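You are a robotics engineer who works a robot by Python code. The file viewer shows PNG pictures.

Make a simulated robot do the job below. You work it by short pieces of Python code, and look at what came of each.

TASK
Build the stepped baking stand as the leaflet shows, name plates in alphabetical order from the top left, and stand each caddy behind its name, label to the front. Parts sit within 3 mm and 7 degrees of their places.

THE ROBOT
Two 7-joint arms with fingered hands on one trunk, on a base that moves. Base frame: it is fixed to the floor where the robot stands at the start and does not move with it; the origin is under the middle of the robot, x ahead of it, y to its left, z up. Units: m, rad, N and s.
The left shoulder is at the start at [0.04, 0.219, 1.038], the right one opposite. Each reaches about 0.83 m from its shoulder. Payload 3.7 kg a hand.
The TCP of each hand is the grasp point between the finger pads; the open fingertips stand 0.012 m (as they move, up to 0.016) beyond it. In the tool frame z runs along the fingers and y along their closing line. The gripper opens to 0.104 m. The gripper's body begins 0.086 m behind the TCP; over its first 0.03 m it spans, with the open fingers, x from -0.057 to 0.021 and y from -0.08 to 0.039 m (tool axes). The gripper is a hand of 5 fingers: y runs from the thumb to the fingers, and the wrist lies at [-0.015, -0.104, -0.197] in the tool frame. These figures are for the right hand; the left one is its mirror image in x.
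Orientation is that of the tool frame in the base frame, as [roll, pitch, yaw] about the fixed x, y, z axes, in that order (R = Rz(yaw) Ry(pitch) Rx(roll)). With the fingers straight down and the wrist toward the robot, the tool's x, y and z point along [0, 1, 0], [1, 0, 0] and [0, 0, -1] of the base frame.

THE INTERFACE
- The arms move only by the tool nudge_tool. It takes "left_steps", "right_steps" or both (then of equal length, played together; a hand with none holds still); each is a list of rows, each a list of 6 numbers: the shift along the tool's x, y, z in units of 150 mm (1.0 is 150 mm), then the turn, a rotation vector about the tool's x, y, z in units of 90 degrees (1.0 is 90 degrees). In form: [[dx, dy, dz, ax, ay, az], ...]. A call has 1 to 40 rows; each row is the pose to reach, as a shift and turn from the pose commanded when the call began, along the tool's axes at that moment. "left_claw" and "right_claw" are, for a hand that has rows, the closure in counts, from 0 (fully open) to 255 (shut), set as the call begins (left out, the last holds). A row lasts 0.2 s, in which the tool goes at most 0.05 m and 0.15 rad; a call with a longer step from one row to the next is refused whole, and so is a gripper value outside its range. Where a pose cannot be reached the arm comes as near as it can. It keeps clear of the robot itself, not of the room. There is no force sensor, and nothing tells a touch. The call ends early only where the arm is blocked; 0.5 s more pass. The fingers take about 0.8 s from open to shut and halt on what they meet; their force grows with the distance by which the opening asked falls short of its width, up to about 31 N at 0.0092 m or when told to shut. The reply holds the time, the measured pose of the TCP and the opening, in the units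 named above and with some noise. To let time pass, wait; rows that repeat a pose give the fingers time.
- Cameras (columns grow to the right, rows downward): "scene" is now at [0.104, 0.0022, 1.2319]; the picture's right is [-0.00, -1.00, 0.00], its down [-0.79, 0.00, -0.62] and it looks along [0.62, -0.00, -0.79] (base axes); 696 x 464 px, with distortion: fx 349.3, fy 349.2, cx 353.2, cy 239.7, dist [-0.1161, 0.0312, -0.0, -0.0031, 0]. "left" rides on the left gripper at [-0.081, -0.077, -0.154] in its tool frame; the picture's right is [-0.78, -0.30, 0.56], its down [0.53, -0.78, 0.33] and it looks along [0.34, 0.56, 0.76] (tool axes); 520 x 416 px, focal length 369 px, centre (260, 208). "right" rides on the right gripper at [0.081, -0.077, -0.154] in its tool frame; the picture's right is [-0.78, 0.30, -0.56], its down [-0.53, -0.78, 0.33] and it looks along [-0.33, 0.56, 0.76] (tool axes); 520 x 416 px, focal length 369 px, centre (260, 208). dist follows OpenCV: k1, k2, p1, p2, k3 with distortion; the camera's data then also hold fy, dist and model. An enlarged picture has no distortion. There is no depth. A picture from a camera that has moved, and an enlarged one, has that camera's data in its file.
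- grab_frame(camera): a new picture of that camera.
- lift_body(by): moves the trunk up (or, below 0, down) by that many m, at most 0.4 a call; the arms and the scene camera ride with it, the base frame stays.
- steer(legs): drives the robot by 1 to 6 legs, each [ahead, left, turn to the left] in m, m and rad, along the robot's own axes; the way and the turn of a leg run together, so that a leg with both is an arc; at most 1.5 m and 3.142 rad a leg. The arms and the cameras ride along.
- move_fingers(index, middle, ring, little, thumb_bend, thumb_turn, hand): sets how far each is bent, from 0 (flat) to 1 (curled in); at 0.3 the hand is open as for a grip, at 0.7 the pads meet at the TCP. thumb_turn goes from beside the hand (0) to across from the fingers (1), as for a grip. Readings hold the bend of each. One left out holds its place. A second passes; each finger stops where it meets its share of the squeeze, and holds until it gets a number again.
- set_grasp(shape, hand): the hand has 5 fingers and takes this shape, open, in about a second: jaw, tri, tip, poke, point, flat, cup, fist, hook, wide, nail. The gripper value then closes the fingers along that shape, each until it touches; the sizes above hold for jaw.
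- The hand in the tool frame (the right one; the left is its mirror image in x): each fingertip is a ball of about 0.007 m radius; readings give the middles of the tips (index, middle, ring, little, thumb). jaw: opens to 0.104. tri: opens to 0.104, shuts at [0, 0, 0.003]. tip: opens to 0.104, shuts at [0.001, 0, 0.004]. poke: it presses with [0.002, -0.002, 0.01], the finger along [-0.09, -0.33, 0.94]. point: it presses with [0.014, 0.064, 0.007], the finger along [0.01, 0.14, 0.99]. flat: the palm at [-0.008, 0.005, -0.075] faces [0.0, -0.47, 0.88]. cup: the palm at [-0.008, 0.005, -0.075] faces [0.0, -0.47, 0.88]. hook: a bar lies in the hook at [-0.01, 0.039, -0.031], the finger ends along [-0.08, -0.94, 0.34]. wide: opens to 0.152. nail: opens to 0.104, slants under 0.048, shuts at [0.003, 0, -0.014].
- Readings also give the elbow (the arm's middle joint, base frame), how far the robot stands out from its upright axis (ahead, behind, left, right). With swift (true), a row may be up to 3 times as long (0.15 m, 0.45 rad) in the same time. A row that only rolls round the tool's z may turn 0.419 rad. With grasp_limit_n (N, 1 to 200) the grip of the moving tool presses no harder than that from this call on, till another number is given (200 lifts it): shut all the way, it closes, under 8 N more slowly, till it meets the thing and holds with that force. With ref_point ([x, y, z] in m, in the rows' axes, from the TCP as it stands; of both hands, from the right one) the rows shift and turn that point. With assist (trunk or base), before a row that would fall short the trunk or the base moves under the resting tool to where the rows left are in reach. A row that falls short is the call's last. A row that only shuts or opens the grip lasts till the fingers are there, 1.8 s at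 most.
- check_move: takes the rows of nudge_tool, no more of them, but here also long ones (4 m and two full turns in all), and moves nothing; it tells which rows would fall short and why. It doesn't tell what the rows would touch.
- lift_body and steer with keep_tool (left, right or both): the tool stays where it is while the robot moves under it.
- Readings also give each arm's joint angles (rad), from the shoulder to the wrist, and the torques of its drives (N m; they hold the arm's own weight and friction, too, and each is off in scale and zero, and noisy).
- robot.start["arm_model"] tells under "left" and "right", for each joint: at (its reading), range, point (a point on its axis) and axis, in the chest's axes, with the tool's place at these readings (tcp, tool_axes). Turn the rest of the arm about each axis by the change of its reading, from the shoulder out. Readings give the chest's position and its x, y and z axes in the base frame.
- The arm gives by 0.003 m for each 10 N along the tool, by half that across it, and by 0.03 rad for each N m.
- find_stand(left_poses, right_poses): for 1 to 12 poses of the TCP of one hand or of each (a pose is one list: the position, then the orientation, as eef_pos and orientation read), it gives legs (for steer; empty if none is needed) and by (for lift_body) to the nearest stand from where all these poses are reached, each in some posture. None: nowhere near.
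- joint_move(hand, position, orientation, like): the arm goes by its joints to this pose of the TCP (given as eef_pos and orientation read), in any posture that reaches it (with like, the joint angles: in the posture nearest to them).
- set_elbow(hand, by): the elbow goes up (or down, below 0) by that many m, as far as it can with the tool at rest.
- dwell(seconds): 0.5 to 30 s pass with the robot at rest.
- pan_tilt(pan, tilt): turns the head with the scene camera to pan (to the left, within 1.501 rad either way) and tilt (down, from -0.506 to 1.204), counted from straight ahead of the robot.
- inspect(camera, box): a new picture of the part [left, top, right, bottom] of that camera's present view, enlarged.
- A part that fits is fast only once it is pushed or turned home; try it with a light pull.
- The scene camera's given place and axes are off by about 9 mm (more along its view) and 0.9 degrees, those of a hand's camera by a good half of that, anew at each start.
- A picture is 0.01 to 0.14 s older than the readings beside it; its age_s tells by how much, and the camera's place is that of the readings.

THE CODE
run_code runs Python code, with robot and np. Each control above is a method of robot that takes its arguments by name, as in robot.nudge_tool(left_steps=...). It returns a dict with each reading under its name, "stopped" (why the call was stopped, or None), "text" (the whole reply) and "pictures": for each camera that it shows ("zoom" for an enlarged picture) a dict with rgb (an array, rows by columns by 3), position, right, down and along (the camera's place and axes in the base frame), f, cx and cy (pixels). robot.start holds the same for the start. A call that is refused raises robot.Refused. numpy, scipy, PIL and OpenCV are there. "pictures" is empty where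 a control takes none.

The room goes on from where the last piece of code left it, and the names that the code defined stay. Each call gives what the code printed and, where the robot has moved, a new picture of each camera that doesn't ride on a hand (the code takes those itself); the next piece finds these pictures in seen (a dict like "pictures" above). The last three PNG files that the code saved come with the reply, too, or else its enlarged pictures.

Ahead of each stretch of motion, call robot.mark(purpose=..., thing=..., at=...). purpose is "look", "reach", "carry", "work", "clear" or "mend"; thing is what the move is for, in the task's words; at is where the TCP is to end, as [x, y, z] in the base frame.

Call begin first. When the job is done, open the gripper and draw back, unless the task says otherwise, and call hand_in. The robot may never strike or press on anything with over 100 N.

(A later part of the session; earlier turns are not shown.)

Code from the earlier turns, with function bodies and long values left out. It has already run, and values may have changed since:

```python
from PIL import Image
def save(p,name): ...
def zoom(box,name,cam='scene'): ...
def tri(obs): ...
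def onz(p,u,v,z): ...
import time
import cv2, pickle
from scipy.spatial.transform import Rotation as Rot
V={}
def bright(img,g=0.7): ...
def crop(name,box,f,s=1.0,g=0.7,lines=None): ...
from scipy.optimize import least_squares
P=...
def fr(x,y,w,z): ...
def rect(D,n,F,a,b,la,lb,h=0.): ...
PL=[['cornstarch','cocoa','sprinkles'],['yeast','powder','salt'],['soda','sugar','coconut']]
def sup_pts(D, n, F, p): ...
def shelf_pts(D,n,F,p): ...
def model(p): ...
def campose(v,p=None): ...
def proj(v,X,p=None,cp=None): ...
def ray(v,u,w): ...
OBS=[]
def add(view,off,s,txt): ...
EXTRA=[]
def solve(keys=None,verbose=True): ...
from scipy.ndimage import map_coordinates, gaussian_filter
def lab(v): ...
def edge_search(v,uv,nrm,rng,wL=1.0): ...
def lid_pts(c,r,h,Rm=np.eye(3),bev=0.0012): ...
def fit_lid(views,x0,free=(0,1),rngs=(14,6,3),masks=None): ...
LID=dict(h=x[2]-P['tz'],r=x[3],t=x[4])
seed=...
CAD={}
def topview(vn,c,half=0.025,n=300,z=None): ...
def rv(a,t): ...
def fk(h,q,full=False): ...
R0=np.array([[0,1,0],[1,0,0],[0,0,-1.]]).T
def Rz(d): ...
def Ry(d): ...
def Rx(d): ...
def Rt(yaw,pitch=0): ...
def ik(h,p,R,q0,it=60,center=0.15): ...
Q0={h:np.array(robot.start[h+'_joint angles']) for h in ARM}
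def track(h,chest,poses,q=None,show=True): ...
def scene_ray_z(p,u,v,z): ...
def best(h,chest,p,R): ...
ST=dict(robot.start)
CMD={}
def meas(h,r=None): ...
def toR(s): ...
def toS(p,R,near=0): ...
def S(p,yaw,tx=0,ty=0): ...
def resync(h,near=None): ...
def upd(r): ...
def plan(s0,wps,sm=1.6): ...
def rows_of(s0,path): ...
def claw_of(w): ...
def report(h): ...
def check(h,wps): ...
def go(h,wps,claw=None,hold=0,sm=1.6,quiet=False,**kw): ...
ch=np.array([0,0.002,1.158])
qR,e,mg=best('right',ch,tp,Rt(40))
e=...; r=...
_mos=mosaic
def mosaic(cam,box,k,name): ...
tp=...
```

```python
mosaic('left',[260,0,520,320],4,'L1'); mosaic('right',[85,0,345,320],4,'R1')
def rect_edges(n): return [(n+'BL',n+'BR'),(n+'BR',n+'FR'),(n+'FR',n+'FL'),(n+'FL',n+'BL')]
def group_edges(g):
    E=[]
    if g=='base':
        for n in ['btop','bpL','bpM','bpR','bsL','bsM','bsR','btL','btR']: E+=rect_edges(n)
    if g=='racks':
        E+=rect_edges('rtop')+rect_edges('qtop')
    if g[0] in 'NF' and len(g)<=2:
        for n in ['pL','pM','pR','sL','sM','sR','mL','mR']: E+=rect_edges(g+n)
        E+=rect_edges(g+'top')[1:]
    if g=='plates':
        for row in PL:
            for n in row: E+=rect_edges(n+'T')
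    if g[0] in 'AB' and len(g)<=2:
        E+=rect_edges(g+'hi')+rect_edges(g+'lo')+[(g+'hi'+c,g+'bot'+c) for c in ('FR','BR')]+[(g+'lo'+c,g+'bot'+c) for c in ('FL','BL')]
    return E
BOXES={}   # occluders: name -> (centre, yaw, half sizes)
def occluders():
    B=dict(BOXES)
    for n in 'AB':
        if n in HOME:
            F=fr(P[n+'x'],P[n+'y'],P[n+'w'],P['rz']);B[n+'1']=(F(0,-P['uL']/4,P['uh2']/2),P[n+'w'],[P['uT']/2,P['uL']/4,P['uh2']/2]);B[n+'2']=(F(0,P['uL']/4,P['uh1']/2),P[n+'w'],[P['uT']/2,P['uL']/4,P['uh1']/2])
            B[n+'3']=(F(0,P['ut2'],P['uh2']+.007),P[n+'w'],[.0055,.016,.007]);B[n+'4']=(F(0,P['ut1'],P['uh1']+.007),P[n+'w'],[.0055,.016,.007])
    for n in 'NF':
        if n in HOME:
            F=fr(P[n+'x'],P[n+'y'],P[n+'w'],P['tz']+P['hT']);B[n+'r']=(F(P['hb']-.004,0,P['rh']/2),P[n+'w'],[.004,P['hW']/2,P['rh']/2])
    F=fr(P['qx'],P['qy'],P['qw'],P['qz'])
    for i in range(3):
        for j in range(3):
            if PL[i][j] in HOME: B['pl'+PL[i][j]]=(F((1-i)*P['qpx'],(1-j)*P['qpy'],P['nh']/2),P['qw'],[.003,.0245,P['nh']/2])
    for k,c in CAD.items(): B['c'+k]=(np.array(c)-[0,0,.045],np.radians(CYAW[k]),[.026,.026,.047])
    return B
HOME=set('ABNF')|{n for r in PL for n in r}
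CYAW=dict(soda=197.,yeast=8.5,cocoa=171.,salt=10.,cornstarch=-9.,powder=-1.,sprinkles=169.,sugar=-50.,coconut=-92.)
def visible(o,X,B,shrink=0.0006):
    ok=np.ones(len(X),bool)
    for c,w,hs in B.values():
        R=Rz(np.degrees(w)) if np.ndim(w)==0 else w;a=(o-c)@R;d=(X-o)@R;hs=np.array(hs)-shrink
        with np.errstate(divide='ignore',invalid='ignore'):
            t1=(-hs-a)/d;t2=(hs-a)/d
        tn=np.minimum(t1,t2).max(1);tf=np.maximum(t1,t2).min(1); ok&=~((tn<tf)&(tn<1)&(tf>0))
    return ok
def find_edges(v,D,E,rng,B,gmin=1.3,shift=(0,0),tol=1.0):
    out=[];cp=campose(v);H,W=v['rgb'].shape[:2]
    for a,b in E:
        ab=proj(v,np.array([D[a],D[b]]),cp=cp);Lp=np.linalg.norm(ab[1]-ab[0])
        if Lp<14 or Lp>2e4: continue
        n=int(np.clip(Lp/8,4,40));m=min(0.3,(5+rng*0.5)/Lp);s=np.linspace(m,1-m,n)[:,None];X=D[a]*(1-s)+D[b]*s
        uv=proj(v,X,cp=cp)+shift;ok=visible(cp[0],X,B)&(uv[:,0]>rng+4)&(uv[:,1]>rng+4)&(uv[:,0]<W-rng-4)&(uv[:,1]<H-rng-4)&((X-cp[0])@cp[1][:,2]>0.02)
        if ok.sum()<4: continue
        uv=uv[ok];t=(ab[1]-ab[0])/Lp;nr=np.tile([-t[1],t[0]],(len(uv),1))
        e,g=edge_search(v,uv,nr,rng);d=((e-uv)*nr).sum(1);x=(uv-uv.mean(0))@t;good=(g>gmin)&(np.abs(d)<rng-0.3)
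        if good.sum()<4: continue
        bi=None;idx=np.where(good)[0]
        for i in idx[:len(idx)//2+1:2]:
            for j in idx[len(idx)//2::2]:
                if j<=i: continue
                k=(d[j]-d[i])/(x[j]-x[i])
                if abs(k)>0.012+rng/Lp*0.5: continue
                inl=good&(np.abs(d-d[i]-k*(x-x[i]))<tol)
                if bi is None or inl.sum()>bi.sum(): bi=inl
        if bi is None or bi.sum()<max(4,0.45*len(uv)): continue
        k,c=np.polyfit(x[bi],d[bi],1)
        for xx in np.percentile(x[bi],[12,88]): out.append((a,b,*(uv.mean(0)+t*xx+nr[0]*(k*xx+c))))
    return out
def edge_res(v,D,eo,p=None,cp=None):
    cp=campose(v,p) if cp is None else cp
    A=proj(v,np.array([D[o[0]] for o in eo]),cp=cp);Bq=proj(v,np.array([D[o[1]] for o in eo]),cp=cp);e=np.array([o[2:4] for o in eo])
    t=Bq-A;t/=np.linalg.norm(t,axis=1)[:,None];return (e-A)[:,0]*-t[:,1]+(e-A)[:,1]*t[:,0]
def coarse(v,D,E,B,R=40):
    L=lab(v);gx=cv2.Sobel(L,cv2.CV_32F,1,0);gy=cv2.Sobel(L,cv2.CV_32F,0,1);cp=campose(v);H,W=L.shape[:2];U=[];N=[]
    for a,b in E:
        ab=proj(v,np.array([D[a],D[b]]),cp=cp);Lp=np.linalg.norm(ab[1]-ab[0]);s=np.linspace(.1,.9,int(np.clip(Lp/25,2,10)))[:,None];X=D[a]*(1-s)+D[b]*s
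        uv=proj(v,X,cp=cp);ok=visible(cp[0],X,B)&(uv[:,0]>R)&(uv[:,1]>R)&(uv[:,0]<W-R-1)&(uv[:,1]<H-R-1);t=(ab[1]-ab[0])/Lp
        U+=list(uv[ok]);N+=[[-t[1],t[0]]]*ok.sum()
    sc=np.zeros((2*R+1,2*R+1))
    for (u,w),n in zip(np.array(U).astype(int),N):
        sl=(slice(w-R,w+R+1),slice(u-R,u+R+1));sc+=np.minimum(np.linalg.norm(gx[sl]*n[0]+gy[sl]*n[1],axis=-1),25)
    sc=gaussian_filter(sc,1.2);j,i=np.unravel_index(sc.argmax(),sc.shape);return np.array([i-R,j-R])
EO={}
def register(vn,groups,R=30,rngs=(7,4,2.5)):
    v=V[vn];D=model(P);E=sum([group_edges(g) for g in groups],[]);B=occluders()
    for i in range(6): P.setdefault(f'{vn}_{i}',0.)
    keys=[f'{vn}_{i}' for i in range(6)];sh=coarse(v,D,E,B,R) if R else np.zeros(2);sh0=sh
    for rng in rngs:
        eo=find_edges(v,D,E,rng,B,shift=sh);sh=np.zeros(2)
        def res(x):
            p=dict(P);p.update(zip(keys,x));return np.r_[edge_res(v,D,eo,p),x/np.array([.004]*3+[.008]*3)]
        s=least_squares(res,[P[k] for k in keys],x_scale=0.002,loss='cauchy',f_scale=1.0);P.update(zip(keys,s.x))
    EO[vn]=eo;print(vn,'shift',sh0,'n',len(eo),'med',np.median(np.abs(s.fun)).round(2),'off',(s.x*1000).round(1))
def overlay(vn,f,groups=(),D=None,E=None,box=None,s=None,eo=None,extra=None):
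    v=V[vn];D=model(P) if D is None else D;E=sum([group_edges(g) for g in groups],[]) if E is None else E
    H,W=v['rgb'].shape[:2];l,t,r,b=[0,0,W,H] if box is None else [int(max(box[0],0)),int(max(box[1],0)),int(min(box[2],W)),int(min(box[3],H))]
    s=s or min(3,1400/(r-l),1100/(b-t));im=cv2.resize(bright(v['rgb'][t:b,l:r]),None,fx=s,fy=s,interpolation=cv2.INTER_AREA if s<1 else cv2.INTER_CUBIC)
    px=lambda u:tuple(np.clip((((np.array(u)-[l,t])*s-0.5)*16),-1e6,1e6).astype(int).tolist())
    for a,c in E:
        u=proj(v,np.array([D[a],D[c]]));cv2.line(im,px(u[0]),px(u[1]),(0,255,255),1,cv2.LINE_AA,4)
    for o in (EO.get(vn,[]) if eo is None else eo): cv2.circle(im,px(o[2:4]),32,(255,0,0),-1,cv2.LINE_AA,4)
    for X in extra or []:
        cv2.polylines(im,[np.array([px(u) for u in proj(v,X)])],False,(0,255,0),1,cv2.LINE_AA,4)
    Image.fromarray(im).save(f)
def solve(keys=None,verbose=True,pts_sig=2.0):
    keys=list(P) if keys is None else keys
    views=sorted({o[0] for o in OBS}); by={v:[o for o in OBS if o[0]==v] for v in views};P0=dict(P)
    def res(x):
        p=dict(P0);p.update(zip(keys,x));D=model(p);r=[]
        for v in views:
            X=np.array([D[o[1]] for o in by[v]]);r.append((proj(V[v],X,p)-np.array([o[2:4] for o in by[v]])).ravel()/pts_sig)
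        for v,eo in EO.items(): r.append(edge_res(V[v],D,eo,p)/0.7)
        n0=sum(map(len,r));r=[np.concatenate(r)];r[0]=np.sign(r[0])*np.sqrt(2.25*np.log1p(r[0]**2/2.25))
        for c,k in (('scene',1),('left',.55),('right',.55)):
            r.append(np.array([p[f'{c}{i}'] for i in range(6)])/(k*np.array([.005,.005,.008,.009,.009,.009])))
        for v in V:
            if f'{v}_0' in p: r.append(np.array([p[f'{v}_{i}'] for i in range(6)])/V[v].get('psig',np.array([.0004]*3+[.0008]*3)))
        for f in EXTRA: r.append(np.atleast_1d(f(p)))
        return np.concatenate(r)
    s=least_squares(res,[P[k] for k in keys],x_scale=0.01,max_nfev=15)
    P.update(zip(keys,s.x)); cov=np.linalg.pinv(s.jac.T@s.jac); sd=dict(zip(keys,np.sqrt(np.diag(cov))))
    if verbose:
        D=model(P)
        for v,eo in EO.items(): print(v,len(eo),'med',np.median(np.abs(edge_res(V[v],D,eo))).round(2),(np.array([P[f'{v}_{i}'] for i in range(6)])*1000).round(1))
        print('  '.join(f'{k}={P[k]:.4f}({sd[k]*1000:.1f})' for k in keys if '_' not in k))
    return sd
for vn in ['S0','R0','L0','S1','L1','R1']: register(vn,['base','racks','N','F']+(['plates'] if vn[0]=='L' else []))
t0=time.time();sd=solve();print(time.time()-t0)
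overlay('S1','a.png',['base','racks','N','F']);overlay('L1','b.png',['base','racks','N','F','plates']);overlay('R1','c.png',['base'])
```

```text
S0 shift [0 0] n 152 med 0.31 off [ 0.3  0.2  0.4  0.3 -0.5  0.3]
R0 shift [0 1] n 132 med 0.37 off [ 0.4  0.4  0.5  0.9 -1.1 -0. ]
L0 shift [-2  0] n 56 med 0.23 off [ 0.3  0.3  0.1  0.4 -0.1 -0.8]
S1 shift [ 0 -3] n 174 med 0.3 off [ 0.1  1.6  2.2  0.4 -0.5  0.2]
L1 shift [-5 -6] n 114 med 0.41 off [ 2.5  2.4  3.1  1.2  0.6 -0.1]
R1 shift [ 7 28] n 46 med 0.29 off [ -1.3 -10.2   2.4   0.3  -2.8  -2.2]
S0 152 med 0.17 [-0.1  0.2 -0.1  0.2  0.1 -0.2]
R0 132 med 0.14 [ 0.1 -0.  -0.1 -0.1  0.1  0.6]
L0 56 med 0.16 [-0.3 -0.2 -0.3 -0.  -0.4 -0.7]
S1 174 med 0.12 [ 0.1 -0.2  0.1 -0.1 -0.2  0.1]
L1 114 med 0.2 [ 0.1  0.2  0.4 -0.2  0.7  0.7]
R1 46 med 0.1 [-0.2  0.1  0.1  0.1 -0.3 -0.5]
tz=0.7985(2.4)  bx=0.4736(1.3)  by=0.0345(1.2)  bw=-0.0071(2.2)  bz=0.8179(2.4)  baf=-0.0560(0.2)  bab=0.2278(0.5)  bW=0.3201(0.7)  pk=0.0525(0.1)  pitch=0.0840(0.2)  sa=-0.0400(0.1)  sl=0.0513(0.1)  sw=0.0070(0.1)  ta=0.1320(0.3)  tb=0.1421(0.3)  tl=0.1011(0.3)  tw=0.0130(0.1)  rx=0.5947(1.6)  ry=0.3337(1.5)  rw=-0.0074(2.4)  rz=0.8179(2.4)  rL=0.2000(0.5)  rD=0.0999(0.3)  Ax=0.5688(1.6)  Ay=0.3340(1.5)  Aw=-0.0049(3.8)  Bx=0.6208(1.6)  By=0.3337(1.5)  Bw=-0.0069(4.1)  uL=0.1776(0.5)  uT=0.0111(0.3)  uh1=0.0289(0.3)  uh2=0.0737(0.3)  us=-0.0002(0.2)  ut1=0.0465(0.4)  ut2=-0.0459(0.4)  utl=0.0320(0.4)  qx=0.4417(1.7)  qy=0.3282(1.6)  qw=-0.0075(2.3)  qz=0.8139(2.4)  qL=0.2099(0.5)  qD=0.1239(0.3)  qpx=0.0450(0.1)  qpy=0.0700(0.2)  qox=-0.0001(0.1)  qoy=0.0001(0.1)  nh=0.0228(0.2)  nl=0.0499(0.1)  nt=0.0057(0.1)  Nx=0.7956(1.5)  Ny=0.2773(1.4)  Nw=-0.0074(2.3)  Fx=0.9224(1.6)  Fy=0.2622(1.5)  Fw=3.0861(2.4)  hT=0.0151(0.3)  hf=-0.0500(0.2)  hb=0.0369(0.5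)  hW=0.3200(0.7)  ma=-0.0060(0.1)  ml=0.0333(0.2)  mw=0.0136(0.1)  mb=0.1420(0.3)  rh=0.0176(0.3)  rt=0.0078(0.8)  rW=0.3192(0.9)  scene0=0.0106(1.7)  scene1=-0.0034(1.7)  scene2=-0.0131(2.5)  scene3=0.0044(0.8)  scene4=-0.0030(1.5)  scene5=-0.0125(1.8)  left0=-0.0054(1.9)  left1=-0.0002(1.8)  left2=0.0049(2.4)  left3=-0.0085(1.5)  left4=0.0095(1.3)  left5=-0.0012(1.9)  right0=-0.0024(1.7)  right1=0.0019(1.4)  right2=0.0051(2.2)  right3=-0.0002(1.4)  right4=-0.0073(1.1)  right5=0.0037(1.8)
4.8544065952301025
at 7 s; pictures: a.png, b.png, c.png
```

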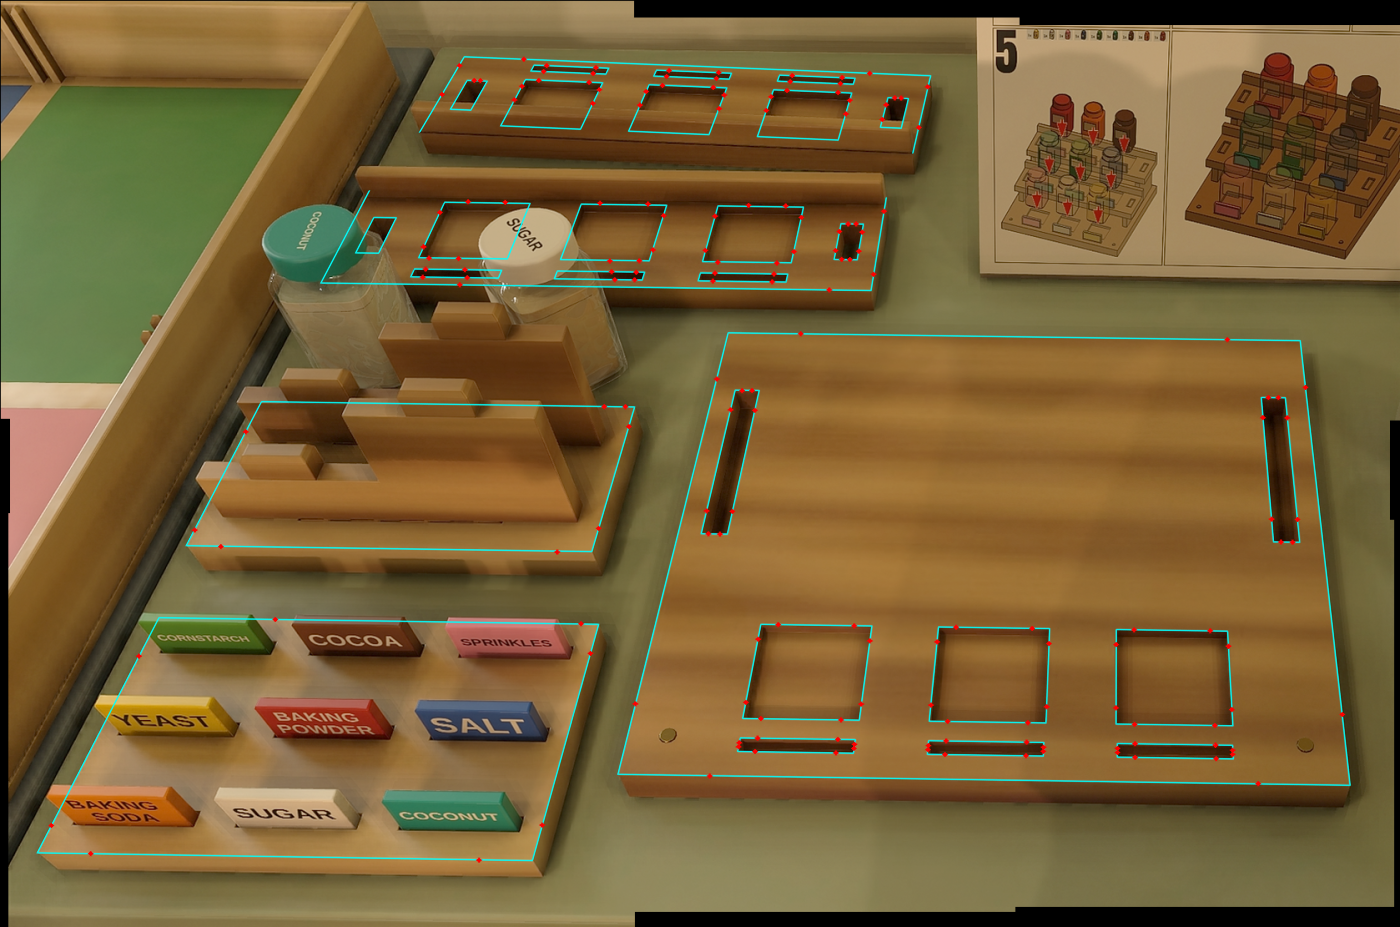

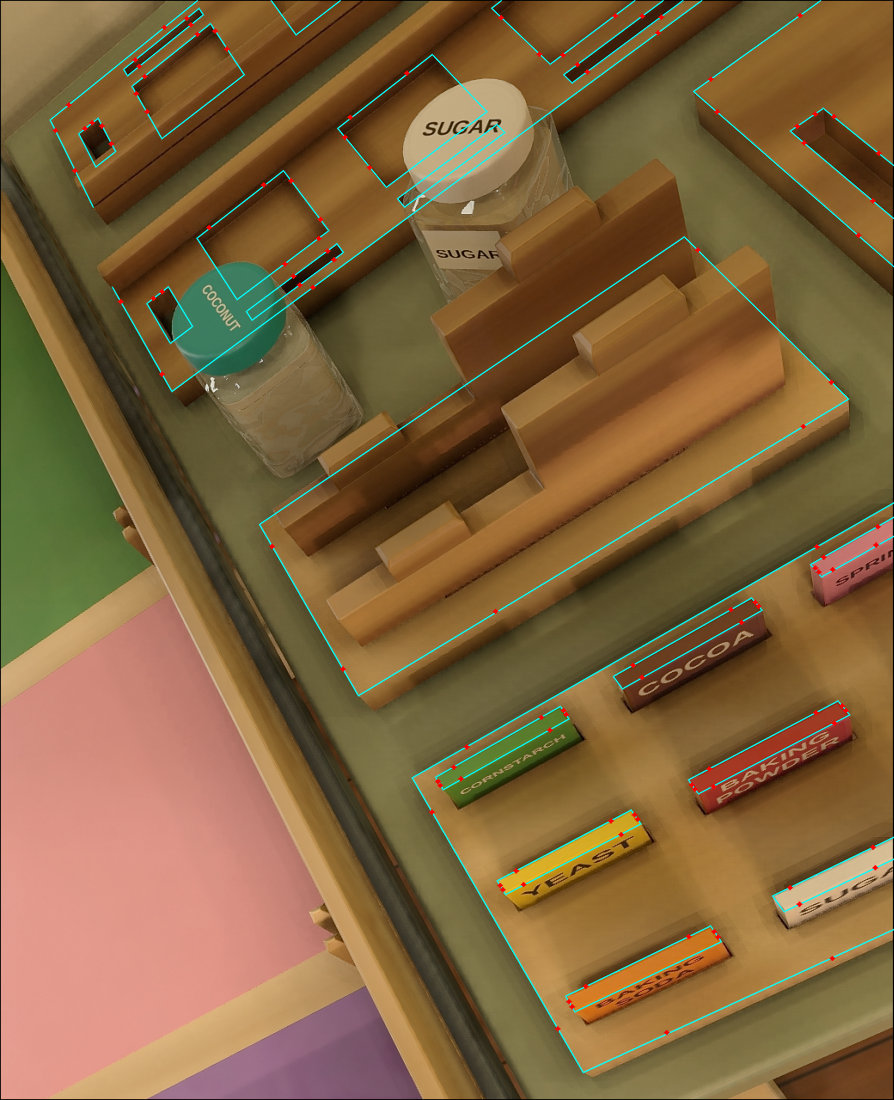

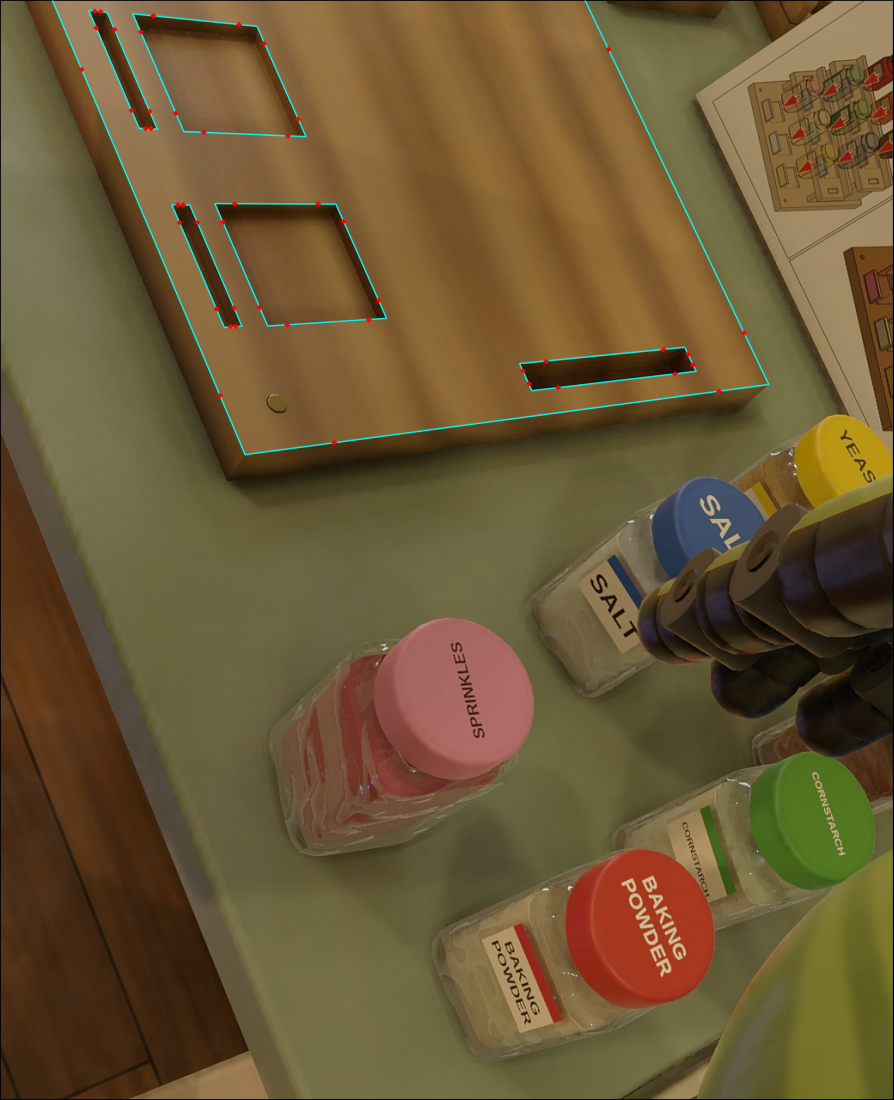

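```python
EXTRA[:]=[lambda p:np.array([(p['bW']-0.32)/0.00005,(p['qpy']-0.07)/0.00005,(p['uT']-0.012)/0.0003])]
robot.mark(purpose='reach',thing='side support',at=[0.572,0.477,1.14])
r=upd(robot.steer(legs=[[0.2,0.015,0.0]])); print(r['text'])
resync('left');resync('right')
for c,f in (('left','b.png'),('right','c.png')):
    p=robot.grab_frame(camera=c)['pictures'][c]; save(p,f)
    tp,R=meas(c); print(c,R.T@(p['position']-tp), R.T@p['along'],R.T@p['right'])
```

```text
clock: 9.2
left_eef_pos: [0.5738, 0.471, 1.1425]
left_orientation: [-3.14, 0.002, 1.565]
left_gripper_width: 0.1038
left_shape: jaw
left_bend: [0.3, 0.3, 0.3, 0.3, 0.3, 0.97]
left_fingertips: [[-0.0062, 0.0585, 0.0032], [0.0118, 0.0593, 0.0048], [0.0274, 0.0603, 0.0004], [0.0432, 0.0569, -0.0191], [0.0002, -0.0598, 0.0023]]
left_joint angles: [0.065, 1.487, 0.658, 1.913, 1.531, -1.667, 0.291]
left_joint torques: [5.11, 11.59, 5.42, -1.4, -0.17, 0.67, 0.0]
left_elbow: [0.2578, 0.5496, 1.1464]
right_eef_pos: [0.5095, -0.3044, 1.0485]
right_orientation: [3.141, -0.002, 2.264]
right_gripper_width: 0.1036
right_shape: jaw
right_bend: [0.3, 0.3, 0.3, 0.3, 0.3, 0.97]
right_fingertips: [[0.0059, 0.0575, 0.0029], [-0.0112, 0.0587, 0.0041], [-0.028, 0.0595, 0.0001], [-0.043, 0.0569, -0.0195], [-0.0002, -0.0595, 0.0023]]
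right_joint angles: [1.553, 1.785, -1.206, 2.318, 1.904, -1.182, -0.138]
right_joint torques: [3.4, 0.45, 4.83, -1.27, 0.18, 0.73, 0.01]
right_elbow: [0.1861, -0.5188, 1.1704]
trunk travel left (down, up): [-0.399, 0.073]
robot x, y, heading: [0.1948, 0.018, -0.005]
stands out: [0.45, 0.345, 0.598, 0.6]
chest position: [0.2, 0.0152, 1.1621]
chest axes: [[1.0, -0.0033, -0.0011], [0.0033, 1.0, -0.0004], [0.0011, 0.0004, 1.0]]
head pan, tilt: [-0.005, 0.904]
left [-0.0829 -0.077  -0.1551] [0.3348 0.5554 0.7611] [-0.7765 -0.2949  0.5568]
right [ 0.0805 -0.0768 -0.1544] [-0.3341  0.5549  0.7619] [-0.7756  0.2973 -0.5568]
at 9 s; pictures: scene, b.png, c.png
```

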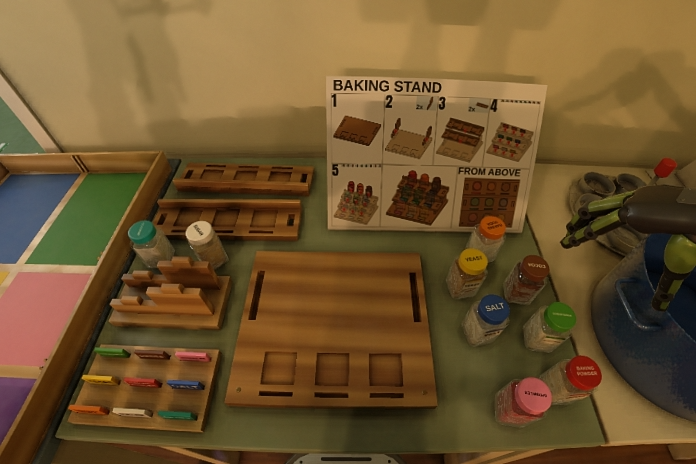

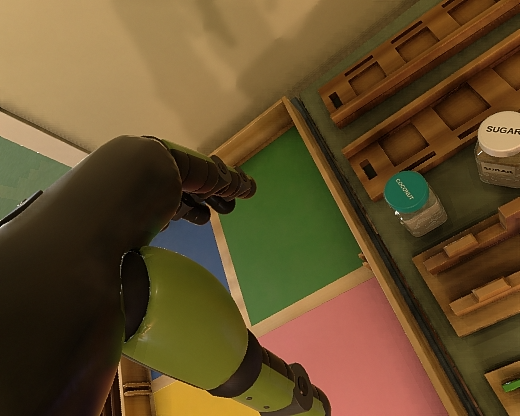

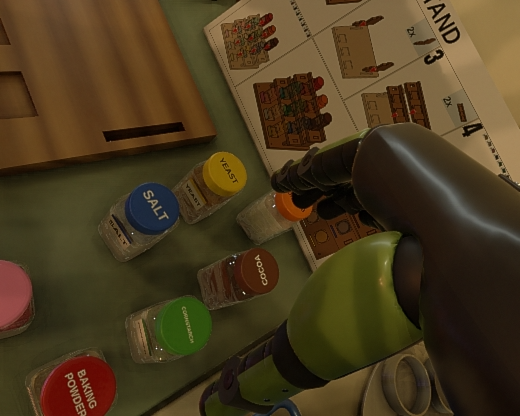

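```python
mosaic('scene',[60,150,610,440],5,'S2'); mosaic('left',[310,0,520,416],4,'L2'); mosaic('right',[0,0,320,416],3,'R2')
for vn in ['S2','L2','R2']: register(vn,['base','racks','N','F']+(['plates'] if vn[0]=='S' else []))
sd=solve()
def refit_caddies(views):
    for k in CAD:
        x,e,n=fit_lid(views,[*CAD[k],LID['r'],LID['t']],free=range(5),rngs=(12,5,3)); CAD[k]=x[:3]; print(k,x,round(e,2),n)
LID.update(r=0.0235,t=0.0144)
for k,(u,v) in seed.items(): CAD[k]=onz(V['S0'],u,v,P['tz']+0.0932)
refit_caddies(['S0','S2'])
FA=fr(P['Ax'],P['Ay'],P['Aw'],P['rz']); gA=FA(0,-0.02,0.060)
print(check('left',[(S([gA[0],gA[1],0.96],-180),0.045),(S(gA,-180),0.02)]))
```

```text
S2 shift [1 0] n 254 med 0.19 off [-0.  -0.2  0.3 -0.3 -0.3  0.1]
L2 shift [ 3 -6] n 90 med 0.21 off [-0.4  0.4  1.1 -2.  -0.2  0.9]
R2 shift [-1  3] n 20 med 0.12 off [ 0.  -1.   0.9 -0.4 -0.6  1.7]
S0 152 med 0.18 [-0.2  0.2 -0.2  0.2  0.2 -0.2]
R0 132 med 0.15 [ 0.2 -0.  -0.1  0.1  0.2  0.3]
L0 56 med 0.25 [-0.3 -0.4 -0.6  0.7 -0.2 -0.9]
S1 174 med 0.11 [ 0.1 -0.1  0.  -0.1 -0.1  0.1]
L1 114 med 0.18 [0.2 0.1 0.2 0.3 0.8 0.4]
R1 46 med 0.15 [-0.3  0.3 -0.  -0.1 -0.3 -0.9]
S2 254 med 0.19 [ 0.2 -0.1  0.1 -0.1 -0.1  0. ]
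L2 90 med 0.18 [ 0.   0.3  0.4 -1.2 -0.3  0.5]
R2 20 med 0.2 [ 0.  -0.3  0.2 -0.   0.   0.7]
tz=0.7986(2.3)  bx=0.4747(0.9)  by=0.0343(0.9)  bw=-0.0090(1.4)  bz=0.8180(2.3)  baf=-0.0560(0.1)  bab=0.2279(0.2)  bW=0.3200(0.0)  pk=0.0525(0.0)  pitch=0.0840(0.0)  sa=-0.0400(0.0)  sl=0.0513(0.1)  sw=0.0070(0.0)  ta=0.1320(0.1)  tb=0.1420(0.1)  tl=0.1011(0.1)  tw=0.0130(0.1)  rx=0.5963(1.1)  ry=0.3333(0.8)  rw=-0.0092(1.6)  rz=0.8180(2.3)  rL=0.1998(0.1)  rD=0.1000(0.1)  Ax=0.5706(1.1)  Ay=0.3336(0.9)  Aw=-0.0060(3.4)  Bx=0.6224(1.1)  By=0.3332(0.8)  Bw=-0.0076(3.8)  uL=0.1775(0.3)  uT=0.0116(0.2)  uh1=0.0289(0.3)  uh2=0.0736(0.3)  us=-0.0002(0.2)  ut1=0.0464(0.4)  ut2=-0.0458(0.3)  utl=0.0320(0.4)  qx=0.4435(1.1)  qy=0.3280(0.9)  qw=-0.0096(1.5)  qz=0.8138(2.3)  qL=0.2099(0.1)  qD=0.1238(0.1)  qpx=0.0450(0.0)  qpy=0.0700(0.0)  qox=0.0000(0.1)  qoy=0.0001(0.1)  nh=0.0229(0.1)  nl=0.0497(0.1)  nt=0.0056(0.1)  Nx=0.7969(1.1)  Ny=0.2764(0.8)  Nw=-0.0093(1.5)  Fx=0.9237(1.1)  Fy=0.2610(0.8)  Fw=3.0840(1.6)  hT=0.0152(0.3)  hf=-0.0500(0.1)  hb=0.0369(0.5)  hW=0.3198(0.2)  ma=-0.0061(0.1)  ml=0.0333(0.1)  mw=0.0137(0.1)  mb=0.1420(0.1)  rh=0.0175(0.3)  rt=0.0077(0.8)  rW=0.3190(0.5)  scene0=0.0101(1.2)  scene1=-0.0039(1.5)  scene2=-0.0122(2.0)  scene3=0.0048(0.7)  scene4=-0.0019(1.0)  scene5=-0.0109(1.2)  left0=-0.0058(1.5)  left1=-0.0008(1.1)  left2=0.0066(2.1)  left3=-0.0068(1.1)  left4=0.0100(1.0)  left5=0.0002(1.3)  right0=-0.0023(1.5)  right1=0.0010(1.2)  right2=0.0057(1.9)  right3=-0.0011(1.1)  right4=-0.0064(0.9)  right5=0.0057(1.2)
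soda [ 0.7111 -0.2561  0.8922  0.0234  0.0144] 0.29 144
yeast [ 0.6348 -0.2025  0.8919  0.0234  0.0144] 0.18 144
cocoa [ 0.6208 -0.3102  0.8919  0.0233  0.0143] 0.36 144
salt [ 0.5437 -0.2171  0.8917  0.0233  0.0144] 0.22 144
cornstarch [ 0.5283 -0.3235  0.8916  0.0234  0.0143] 0.27 144
powder [ 0.4401 -0.3297  0.8915  0.0233  0.0146] 0.55 144
sprinkles [ 0.4121 -0.2441  0.8914  0.0235  0.0144] 0.31 144
sugar [0.6954 0.2817 0.8916 0.0235 0.0142] 0.17 144
coconut [0.6969 0.3933 0.8918 0.0234 0.0144] 0.21 144
every row is in reach
left fingertips at the last pose, as now bent (base frame): [[0.512, 0.319, 0.876], [0.511, 0.302, 0.875], [0.51, 0.285, 0.879], [0.513, 0.27, 0.898], [0.629, 0.313, 0.877]]
at 9 s; pictures: scene, 163_zoom.png, 164_zoom.png, 165_zoom.png
```

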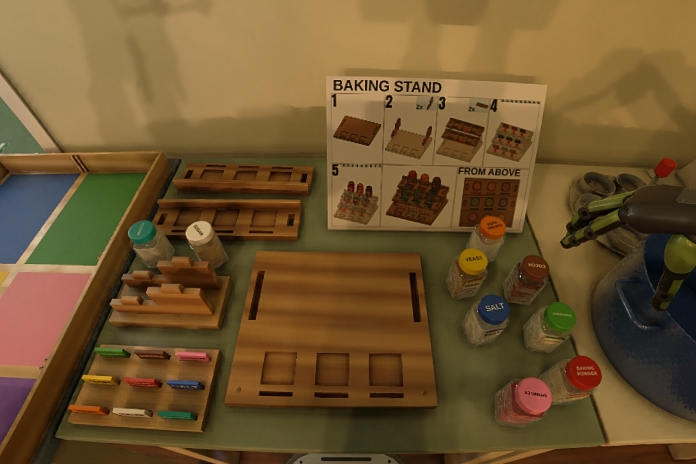

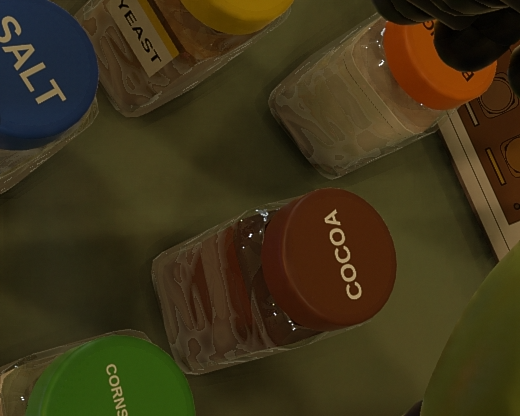

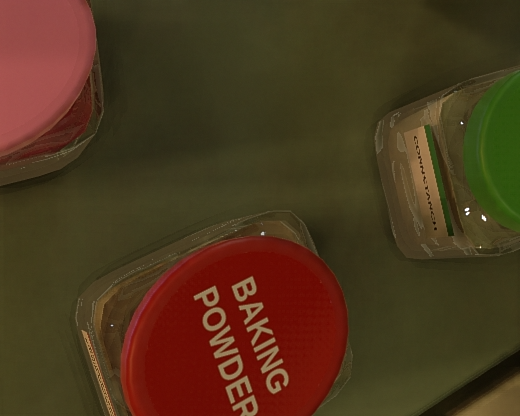

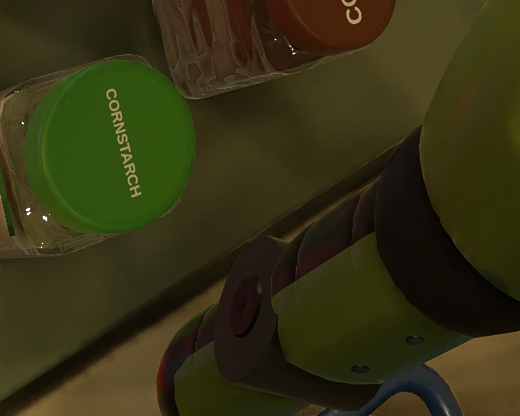

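```python
robot.mark(purpose='reach',thing='first side support',at=gA.round(4).tolist())
r=upd(robot.set_grasp(shape='tri',hand='left')); print(r['left_fingertips'],r['left_bend'])
CMD['left']=S([0.5728,0.4712,1.1420],-0.3)
yA=-180+np.degrees(P['rw'])
r=go('left',[(S([gA[0],gA[1]+0.01,1.0],-140),0.045),(S([gA[0],gA[1],0.935],yA),0.025)],claw=claw_of(0.034))
print(r['left_fingertips'],r['left_bend'])
def look(h,f='b.png'):
    p=robot.grab_frame(camera=h)['pictures'][h]; Image.fromarray(bright(p['rgb'])).save(f)
    tp,R=meas(h); print(h,'cam in tool',R.T@(p['position']-tp), R.T@p['along'],R.T@p['right']); return p
look('left')
```

```text
[[-0.0074, 0.0579, 0.0029], [0.0096, 0.0583, 0.0042], [0.0254, -0.0075, -0.0524], [0.0352, -0.0097, -0.0556], [0.0002, -0.0598, 0.0023]] [0.31, 0.3, 0.94, 0.92, 0.3, 0.97]
left t 16.1 meas [   0.5703    0.3122    0.9366 -180.1263    0.0007    0.3204] err mm/deg [-0.2 -1.4  1.6  0.4  0.   0.3] w 0.0337 q [-1.06  2.38  0.71  1.66  2.31 -1.62 -2.58] chest [0.1994, 0.0149, 1.1609]
[[-0.0093, 0.0241, 0.0035], [0.0082, 0.0237, 0.0038], [0.0251, -0.0066, -0.0549], [0.0367, -0.0078, -0.0625], [0.0, -0.0246, 0.002]] [0.57, 0.57, 0.95, 0.96, 0.57, 1.0]
left cam in tool [-0.0815 -0.0766 -0.1539] [0.3343 0.5558 0.7611] [-0.7744 -0.2983  0.558 ]
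at 16 s; pictures: scene, b.png
```

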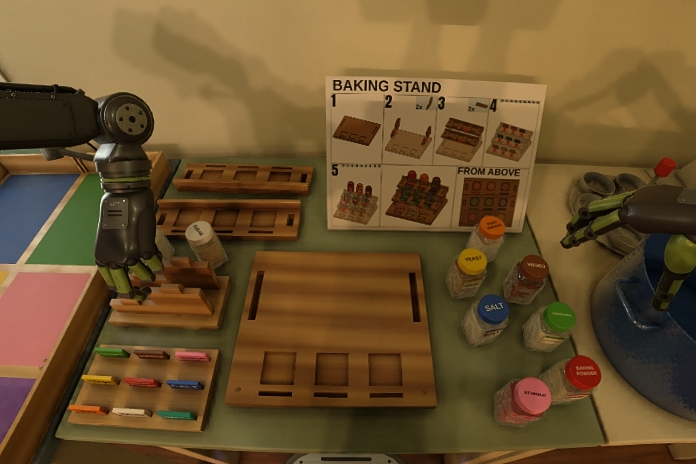

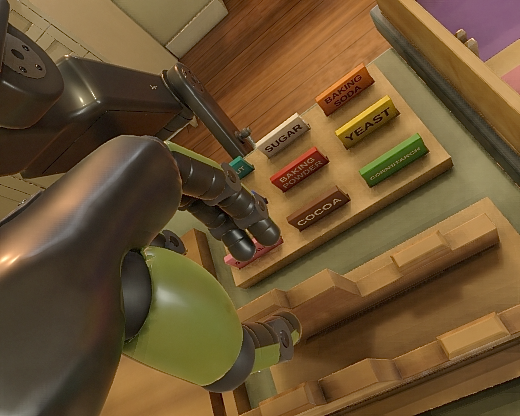

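```python
mosaic('left',[200,40,520,416],3,'L3'); register('L3',['racks','plates','A','B'],R=40)
overlay('L3','a.png',['racks','plates','A','B'])
FB=fr(P['bx'],P['by'],P['bw'],P['bz'])
sL=FB(P['ta']+0.02,P['tb'],0.06); sR=FB(P['ta']+0.02,-P['tb'],0.06)
for s in (sL,sR):
    print(check('left',[(S(s+[0,0,0.05],-90),0.045),(S(s,-90),0.02)])); print()
print(check('left',[(S([0.75,0.28,0.96],0),0.045),(S([0.79,0.276,0.81],0),0.02)]))
mosaic('scene',[85,230,200,320],6,'S3'); crop('S3',[0,0,2000,2000],'c.png')
```

```text
L3 shift [-7 -3] n 50 med 0.61 off [ 2.1  2.  -1.2  2.3 -2.  -2. ]
every row is in reach
left fingertips at the last pose, as now bent (base frame): [[0.619, 0.15, 0.876], [0.637, 0.15, 0.876], [0.653, 0.181, 0.935], [0.664, 0.182, 0.942], [0.628, 0.199, 0.877]]

left hand would fall short: row 5, 6, 7, 8, 9, 10, 11, 12, 13 (row 5: joint 1, 2 at its end (1 is at the shoulder); short by 0.035 m and 0.122 rad; another posture of the arm reaches the last pose; with assist the robot looks for a place from which the rows are in reach)
left fingertips at the last pose, as now bent (base frame): [[0.616, -0.134, 0.876], [0.634, -0.134, 0.876], [0.651, -0.103, 0.935], [0.662, -0.102, 0.942], [0.625, -0.085, 0.877]]

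left hand would fall short: row 23, 26 (row 23: joint 1, 5 at its end (1 is at the shoulder); short by 0.014 m and 4.712 rad; another posture of the arm reaches the last pose; with assist the robot looks for a place from which the rows are in reach)
left fingertips at the last pose, as now bent (base frame): [[0.814, 0.266, 0.808], [0.814, 0.284, 0.808], [0.783, 0.3, 0.867], [0.782, 0.311, 0.874], [0.765, 0.275, 0.809]]
at 16 s; pictures: scene, a.png, c.png
```

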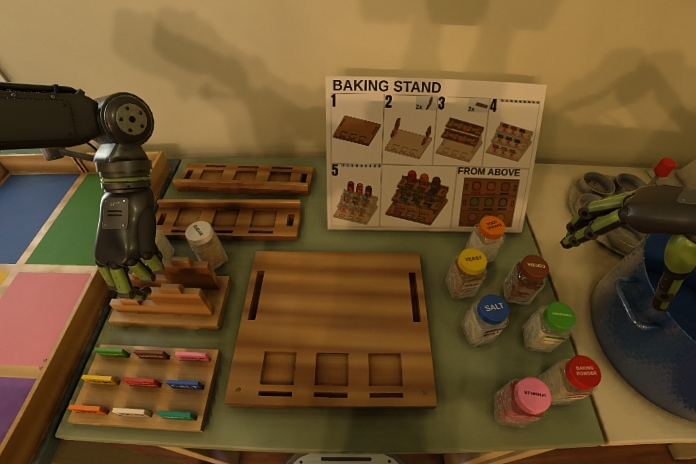

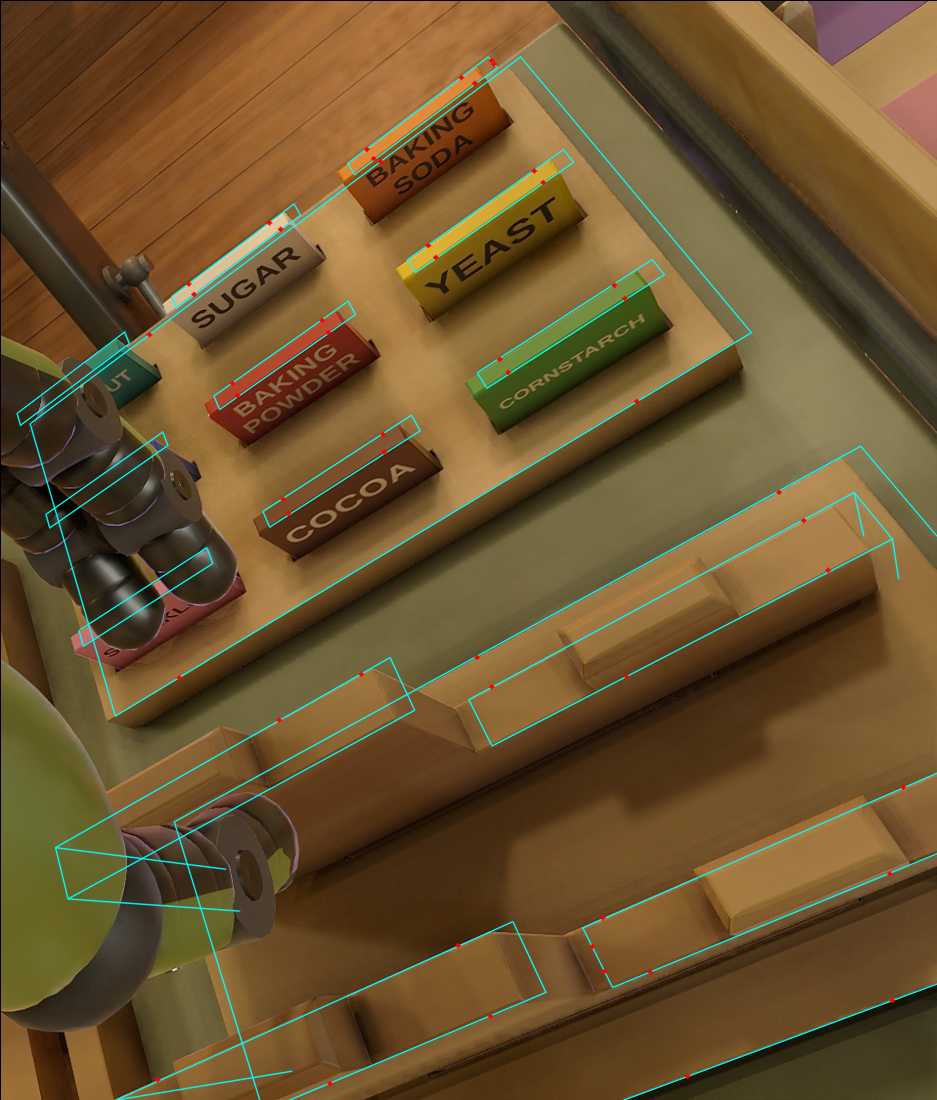

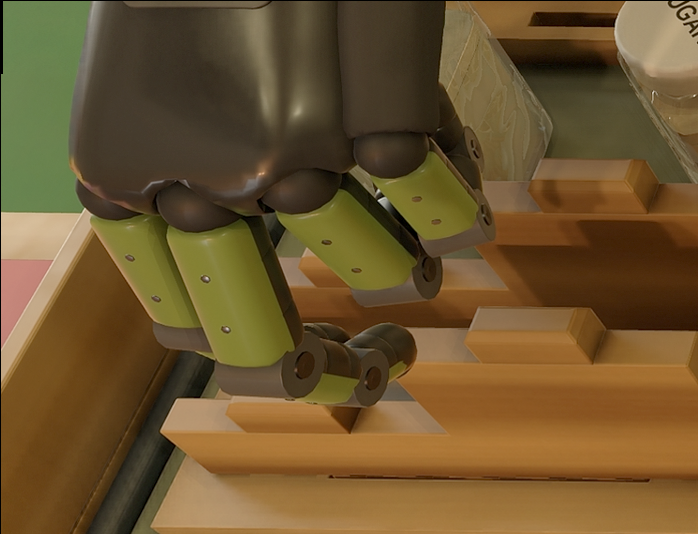

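```python
H,W=V['L3']['rgb'].shape[:2]; s=min(3,1400/W,1100/H)
add('L3',(0,0),s,'qtopBL 738 342; sodasBL 513 122; sodasBR 374 223; yeastsBL 588 214; yeastsBR 432 321; cornstarchsBL 673 326; cornstarchsBR 500 433; powdersBL 380 356; powdersBR 245 445; cocoasBL 443 468; cocoasBR 294 560; sugarsBL 326 258; rtopFL 848 458')
del EO['L3']; sd=solve(verbose=False)
register('L3',['racks','plates'],R=0,rngs=(5,3)); sd=solve()
def circ(c,r,v):
    o,_=campose(v);d=(c-o)/np.linalg.norm(c-o);a=np.cross(d,[0.3,0.2,1]);a/=np.linalg.norm(a);b=np.cross(d,a);t=np.linspace(0,2*np.pi,40)[:,None];return c+r*(np.cos(t)*a+np.sin(t)*b)
CAMT={'left':np.array([-0.0815,-0.0768,-0.1542]),'right':np.array([0.0812,-0.0768,-0.1542])}
def tips(h,r=None):
    p,R=meas(h,r);return np.array((ST if r is None else r)[h+'_fingertips'])@R.T+p
overlay('L3','a.png',['racks','plates','A','B'],extra=[circ(c,0.007,V['L3']) for c in tips('left')[[0,1,4]]])
overlay('S3','c.png',['racks','A','B'],extra=[circ(c,0.007,V['S3']) for c in tips('left')],s=1.5)
```

```text
L3 shift [0. 0.] n 58 med 0.3 off [ 0.9 -1.  -0.8 -2.5 -1.5  0.1]
S0 152 med 0.18 [-0.1  0.2 -0.1  0.2  0.2 -0.1]
R0 132 med 0.15 [ 0.5 -0.3  0.3  0.2  0.5  0.4]
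L0 56 med 0.28 [-0.3 -0.4 -0.5  0.8 -0.2 -0.8]
S1 174 med 0.11 [ 0.1 -0.1  0.1 -0.  -0.1  0. ]
L1 114 med 0.19 [0.2 0.1 0.3 0.5 0.9 0.5]
R1 46 med 0.19 [-0.4  0.5 -0.2 -0.2 -0.4 -0.9]
S2 254 med 0.19 [-0.  -0.1  0.1 -0.1 -0.2  0. ]
L2 90 med 0.18 [-0.1  0.4  0.5 -1.2 -0.4  0.6]
R2 20 med 0.18 [-0.1 -0.2  0.  -0.  -0.3  0.7]
L3 58 med 0.33 [ 0.1 -0.2 -0.2 -0.4 -0.1 -0.3]
tz=0.7991(2.3)  bx=0.4743(0.4)  by=0.0320(0.3)  bw=-0.0073(1.1)  bz=0.8185(2.3)  baf=-0.0560(0.1)  bab=0.2279(0.2)  bW=0.3200(0.0)  pk=0.0525(0.0)  pitch=0.0840(0.0)  sa=-0.0400(0.0)  sl=0.0513(0.1)  sw=0.0070(0.0)  ta=0.1320(0.1)  tb=0.1420(0.1)  tl=0.1011(0.1)  tw=0.0130(0.1)  rx=0.5955(0.3)  ry=0.3311(0.3)  rw=-0.0076(1.3)  rz=0.8184(2.3)  rL=0.1998(0.1)  rD=0.1000(0.1)  Ax=0.5697(0.3)  Ay=0.3314(0.3)  Aw=-0.0045(3.3)  Bx=0.6215(0.4)  By=0.3311(0.3)  Bw=-0.0060(3.7)  uL=0.1775(0.3)  uT=0.0116(0.2)  uh1=0.0290(0.3)  uh2=0.0737(0.2)  us=-0.0002(0.2)  ut1=0.0464(0.4)  ut2=-0.0459(0.3)  utl=0.0320(0.4)  qx=0.4425(0.3)  qy=0.3256(0.3)  qw=-0.0078(1.1)  qz=0.8144(2.3)  qL=0.2098(0.1)  qD=0.1238(0.1)  qpx=0.0450(0.0)  qpy=0.0700(0.0)  qox=0.0000(0.1)  qoy=0.0000(0.1)  nh=0.0229(0.1)  nl=0.0497(0.1)  nt=0.0055(0.1)  Nx=0.7962(0.3)  Ny=0.2746(0.4)  Nw=-0.0075(1.2)  Fx=0.9230(0.4)  Fy=0.2595(0.5)  Fw=3.0857(1.2)  hT=0.0152(0.3)  hf=-0.0500(0.1)  hb=0.0369(0.5)  hW=0.3198(0.2)  ma=-0.0061(0.1)  ml=0.0333(0.1)  mw=0.0137(0.1)  mb=0.1420(0.1)  rh=0.0175(0.3)  rt=0.0077(0.8)  rW=0.3190(0.5)  scene0=0.0128(0.6)  scene1=-0.0039(1.5)  scene2=-0.0128(1.8)  scene3=0.0049(0.6)  scene4=-0.0029(0.9)  scene5=-0.0123(1.0)  left0=-0.0036(1.3)  left1=-0.0017(0.8)  left2=0.0046(1.7)  left3=-0.0080(0.9)  left4=0.0089(0.8)  left5=-0.0012(1.0)  right0=-0.0006(1.4)  right1=0.0029(0.9)  right2=0.0055(1.8)  right3=-0.0002(0.9)  right4=-0.0071(0.8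)  right5=0.0043(1.0)
at 16 s; pictures: a.png, c.png
```

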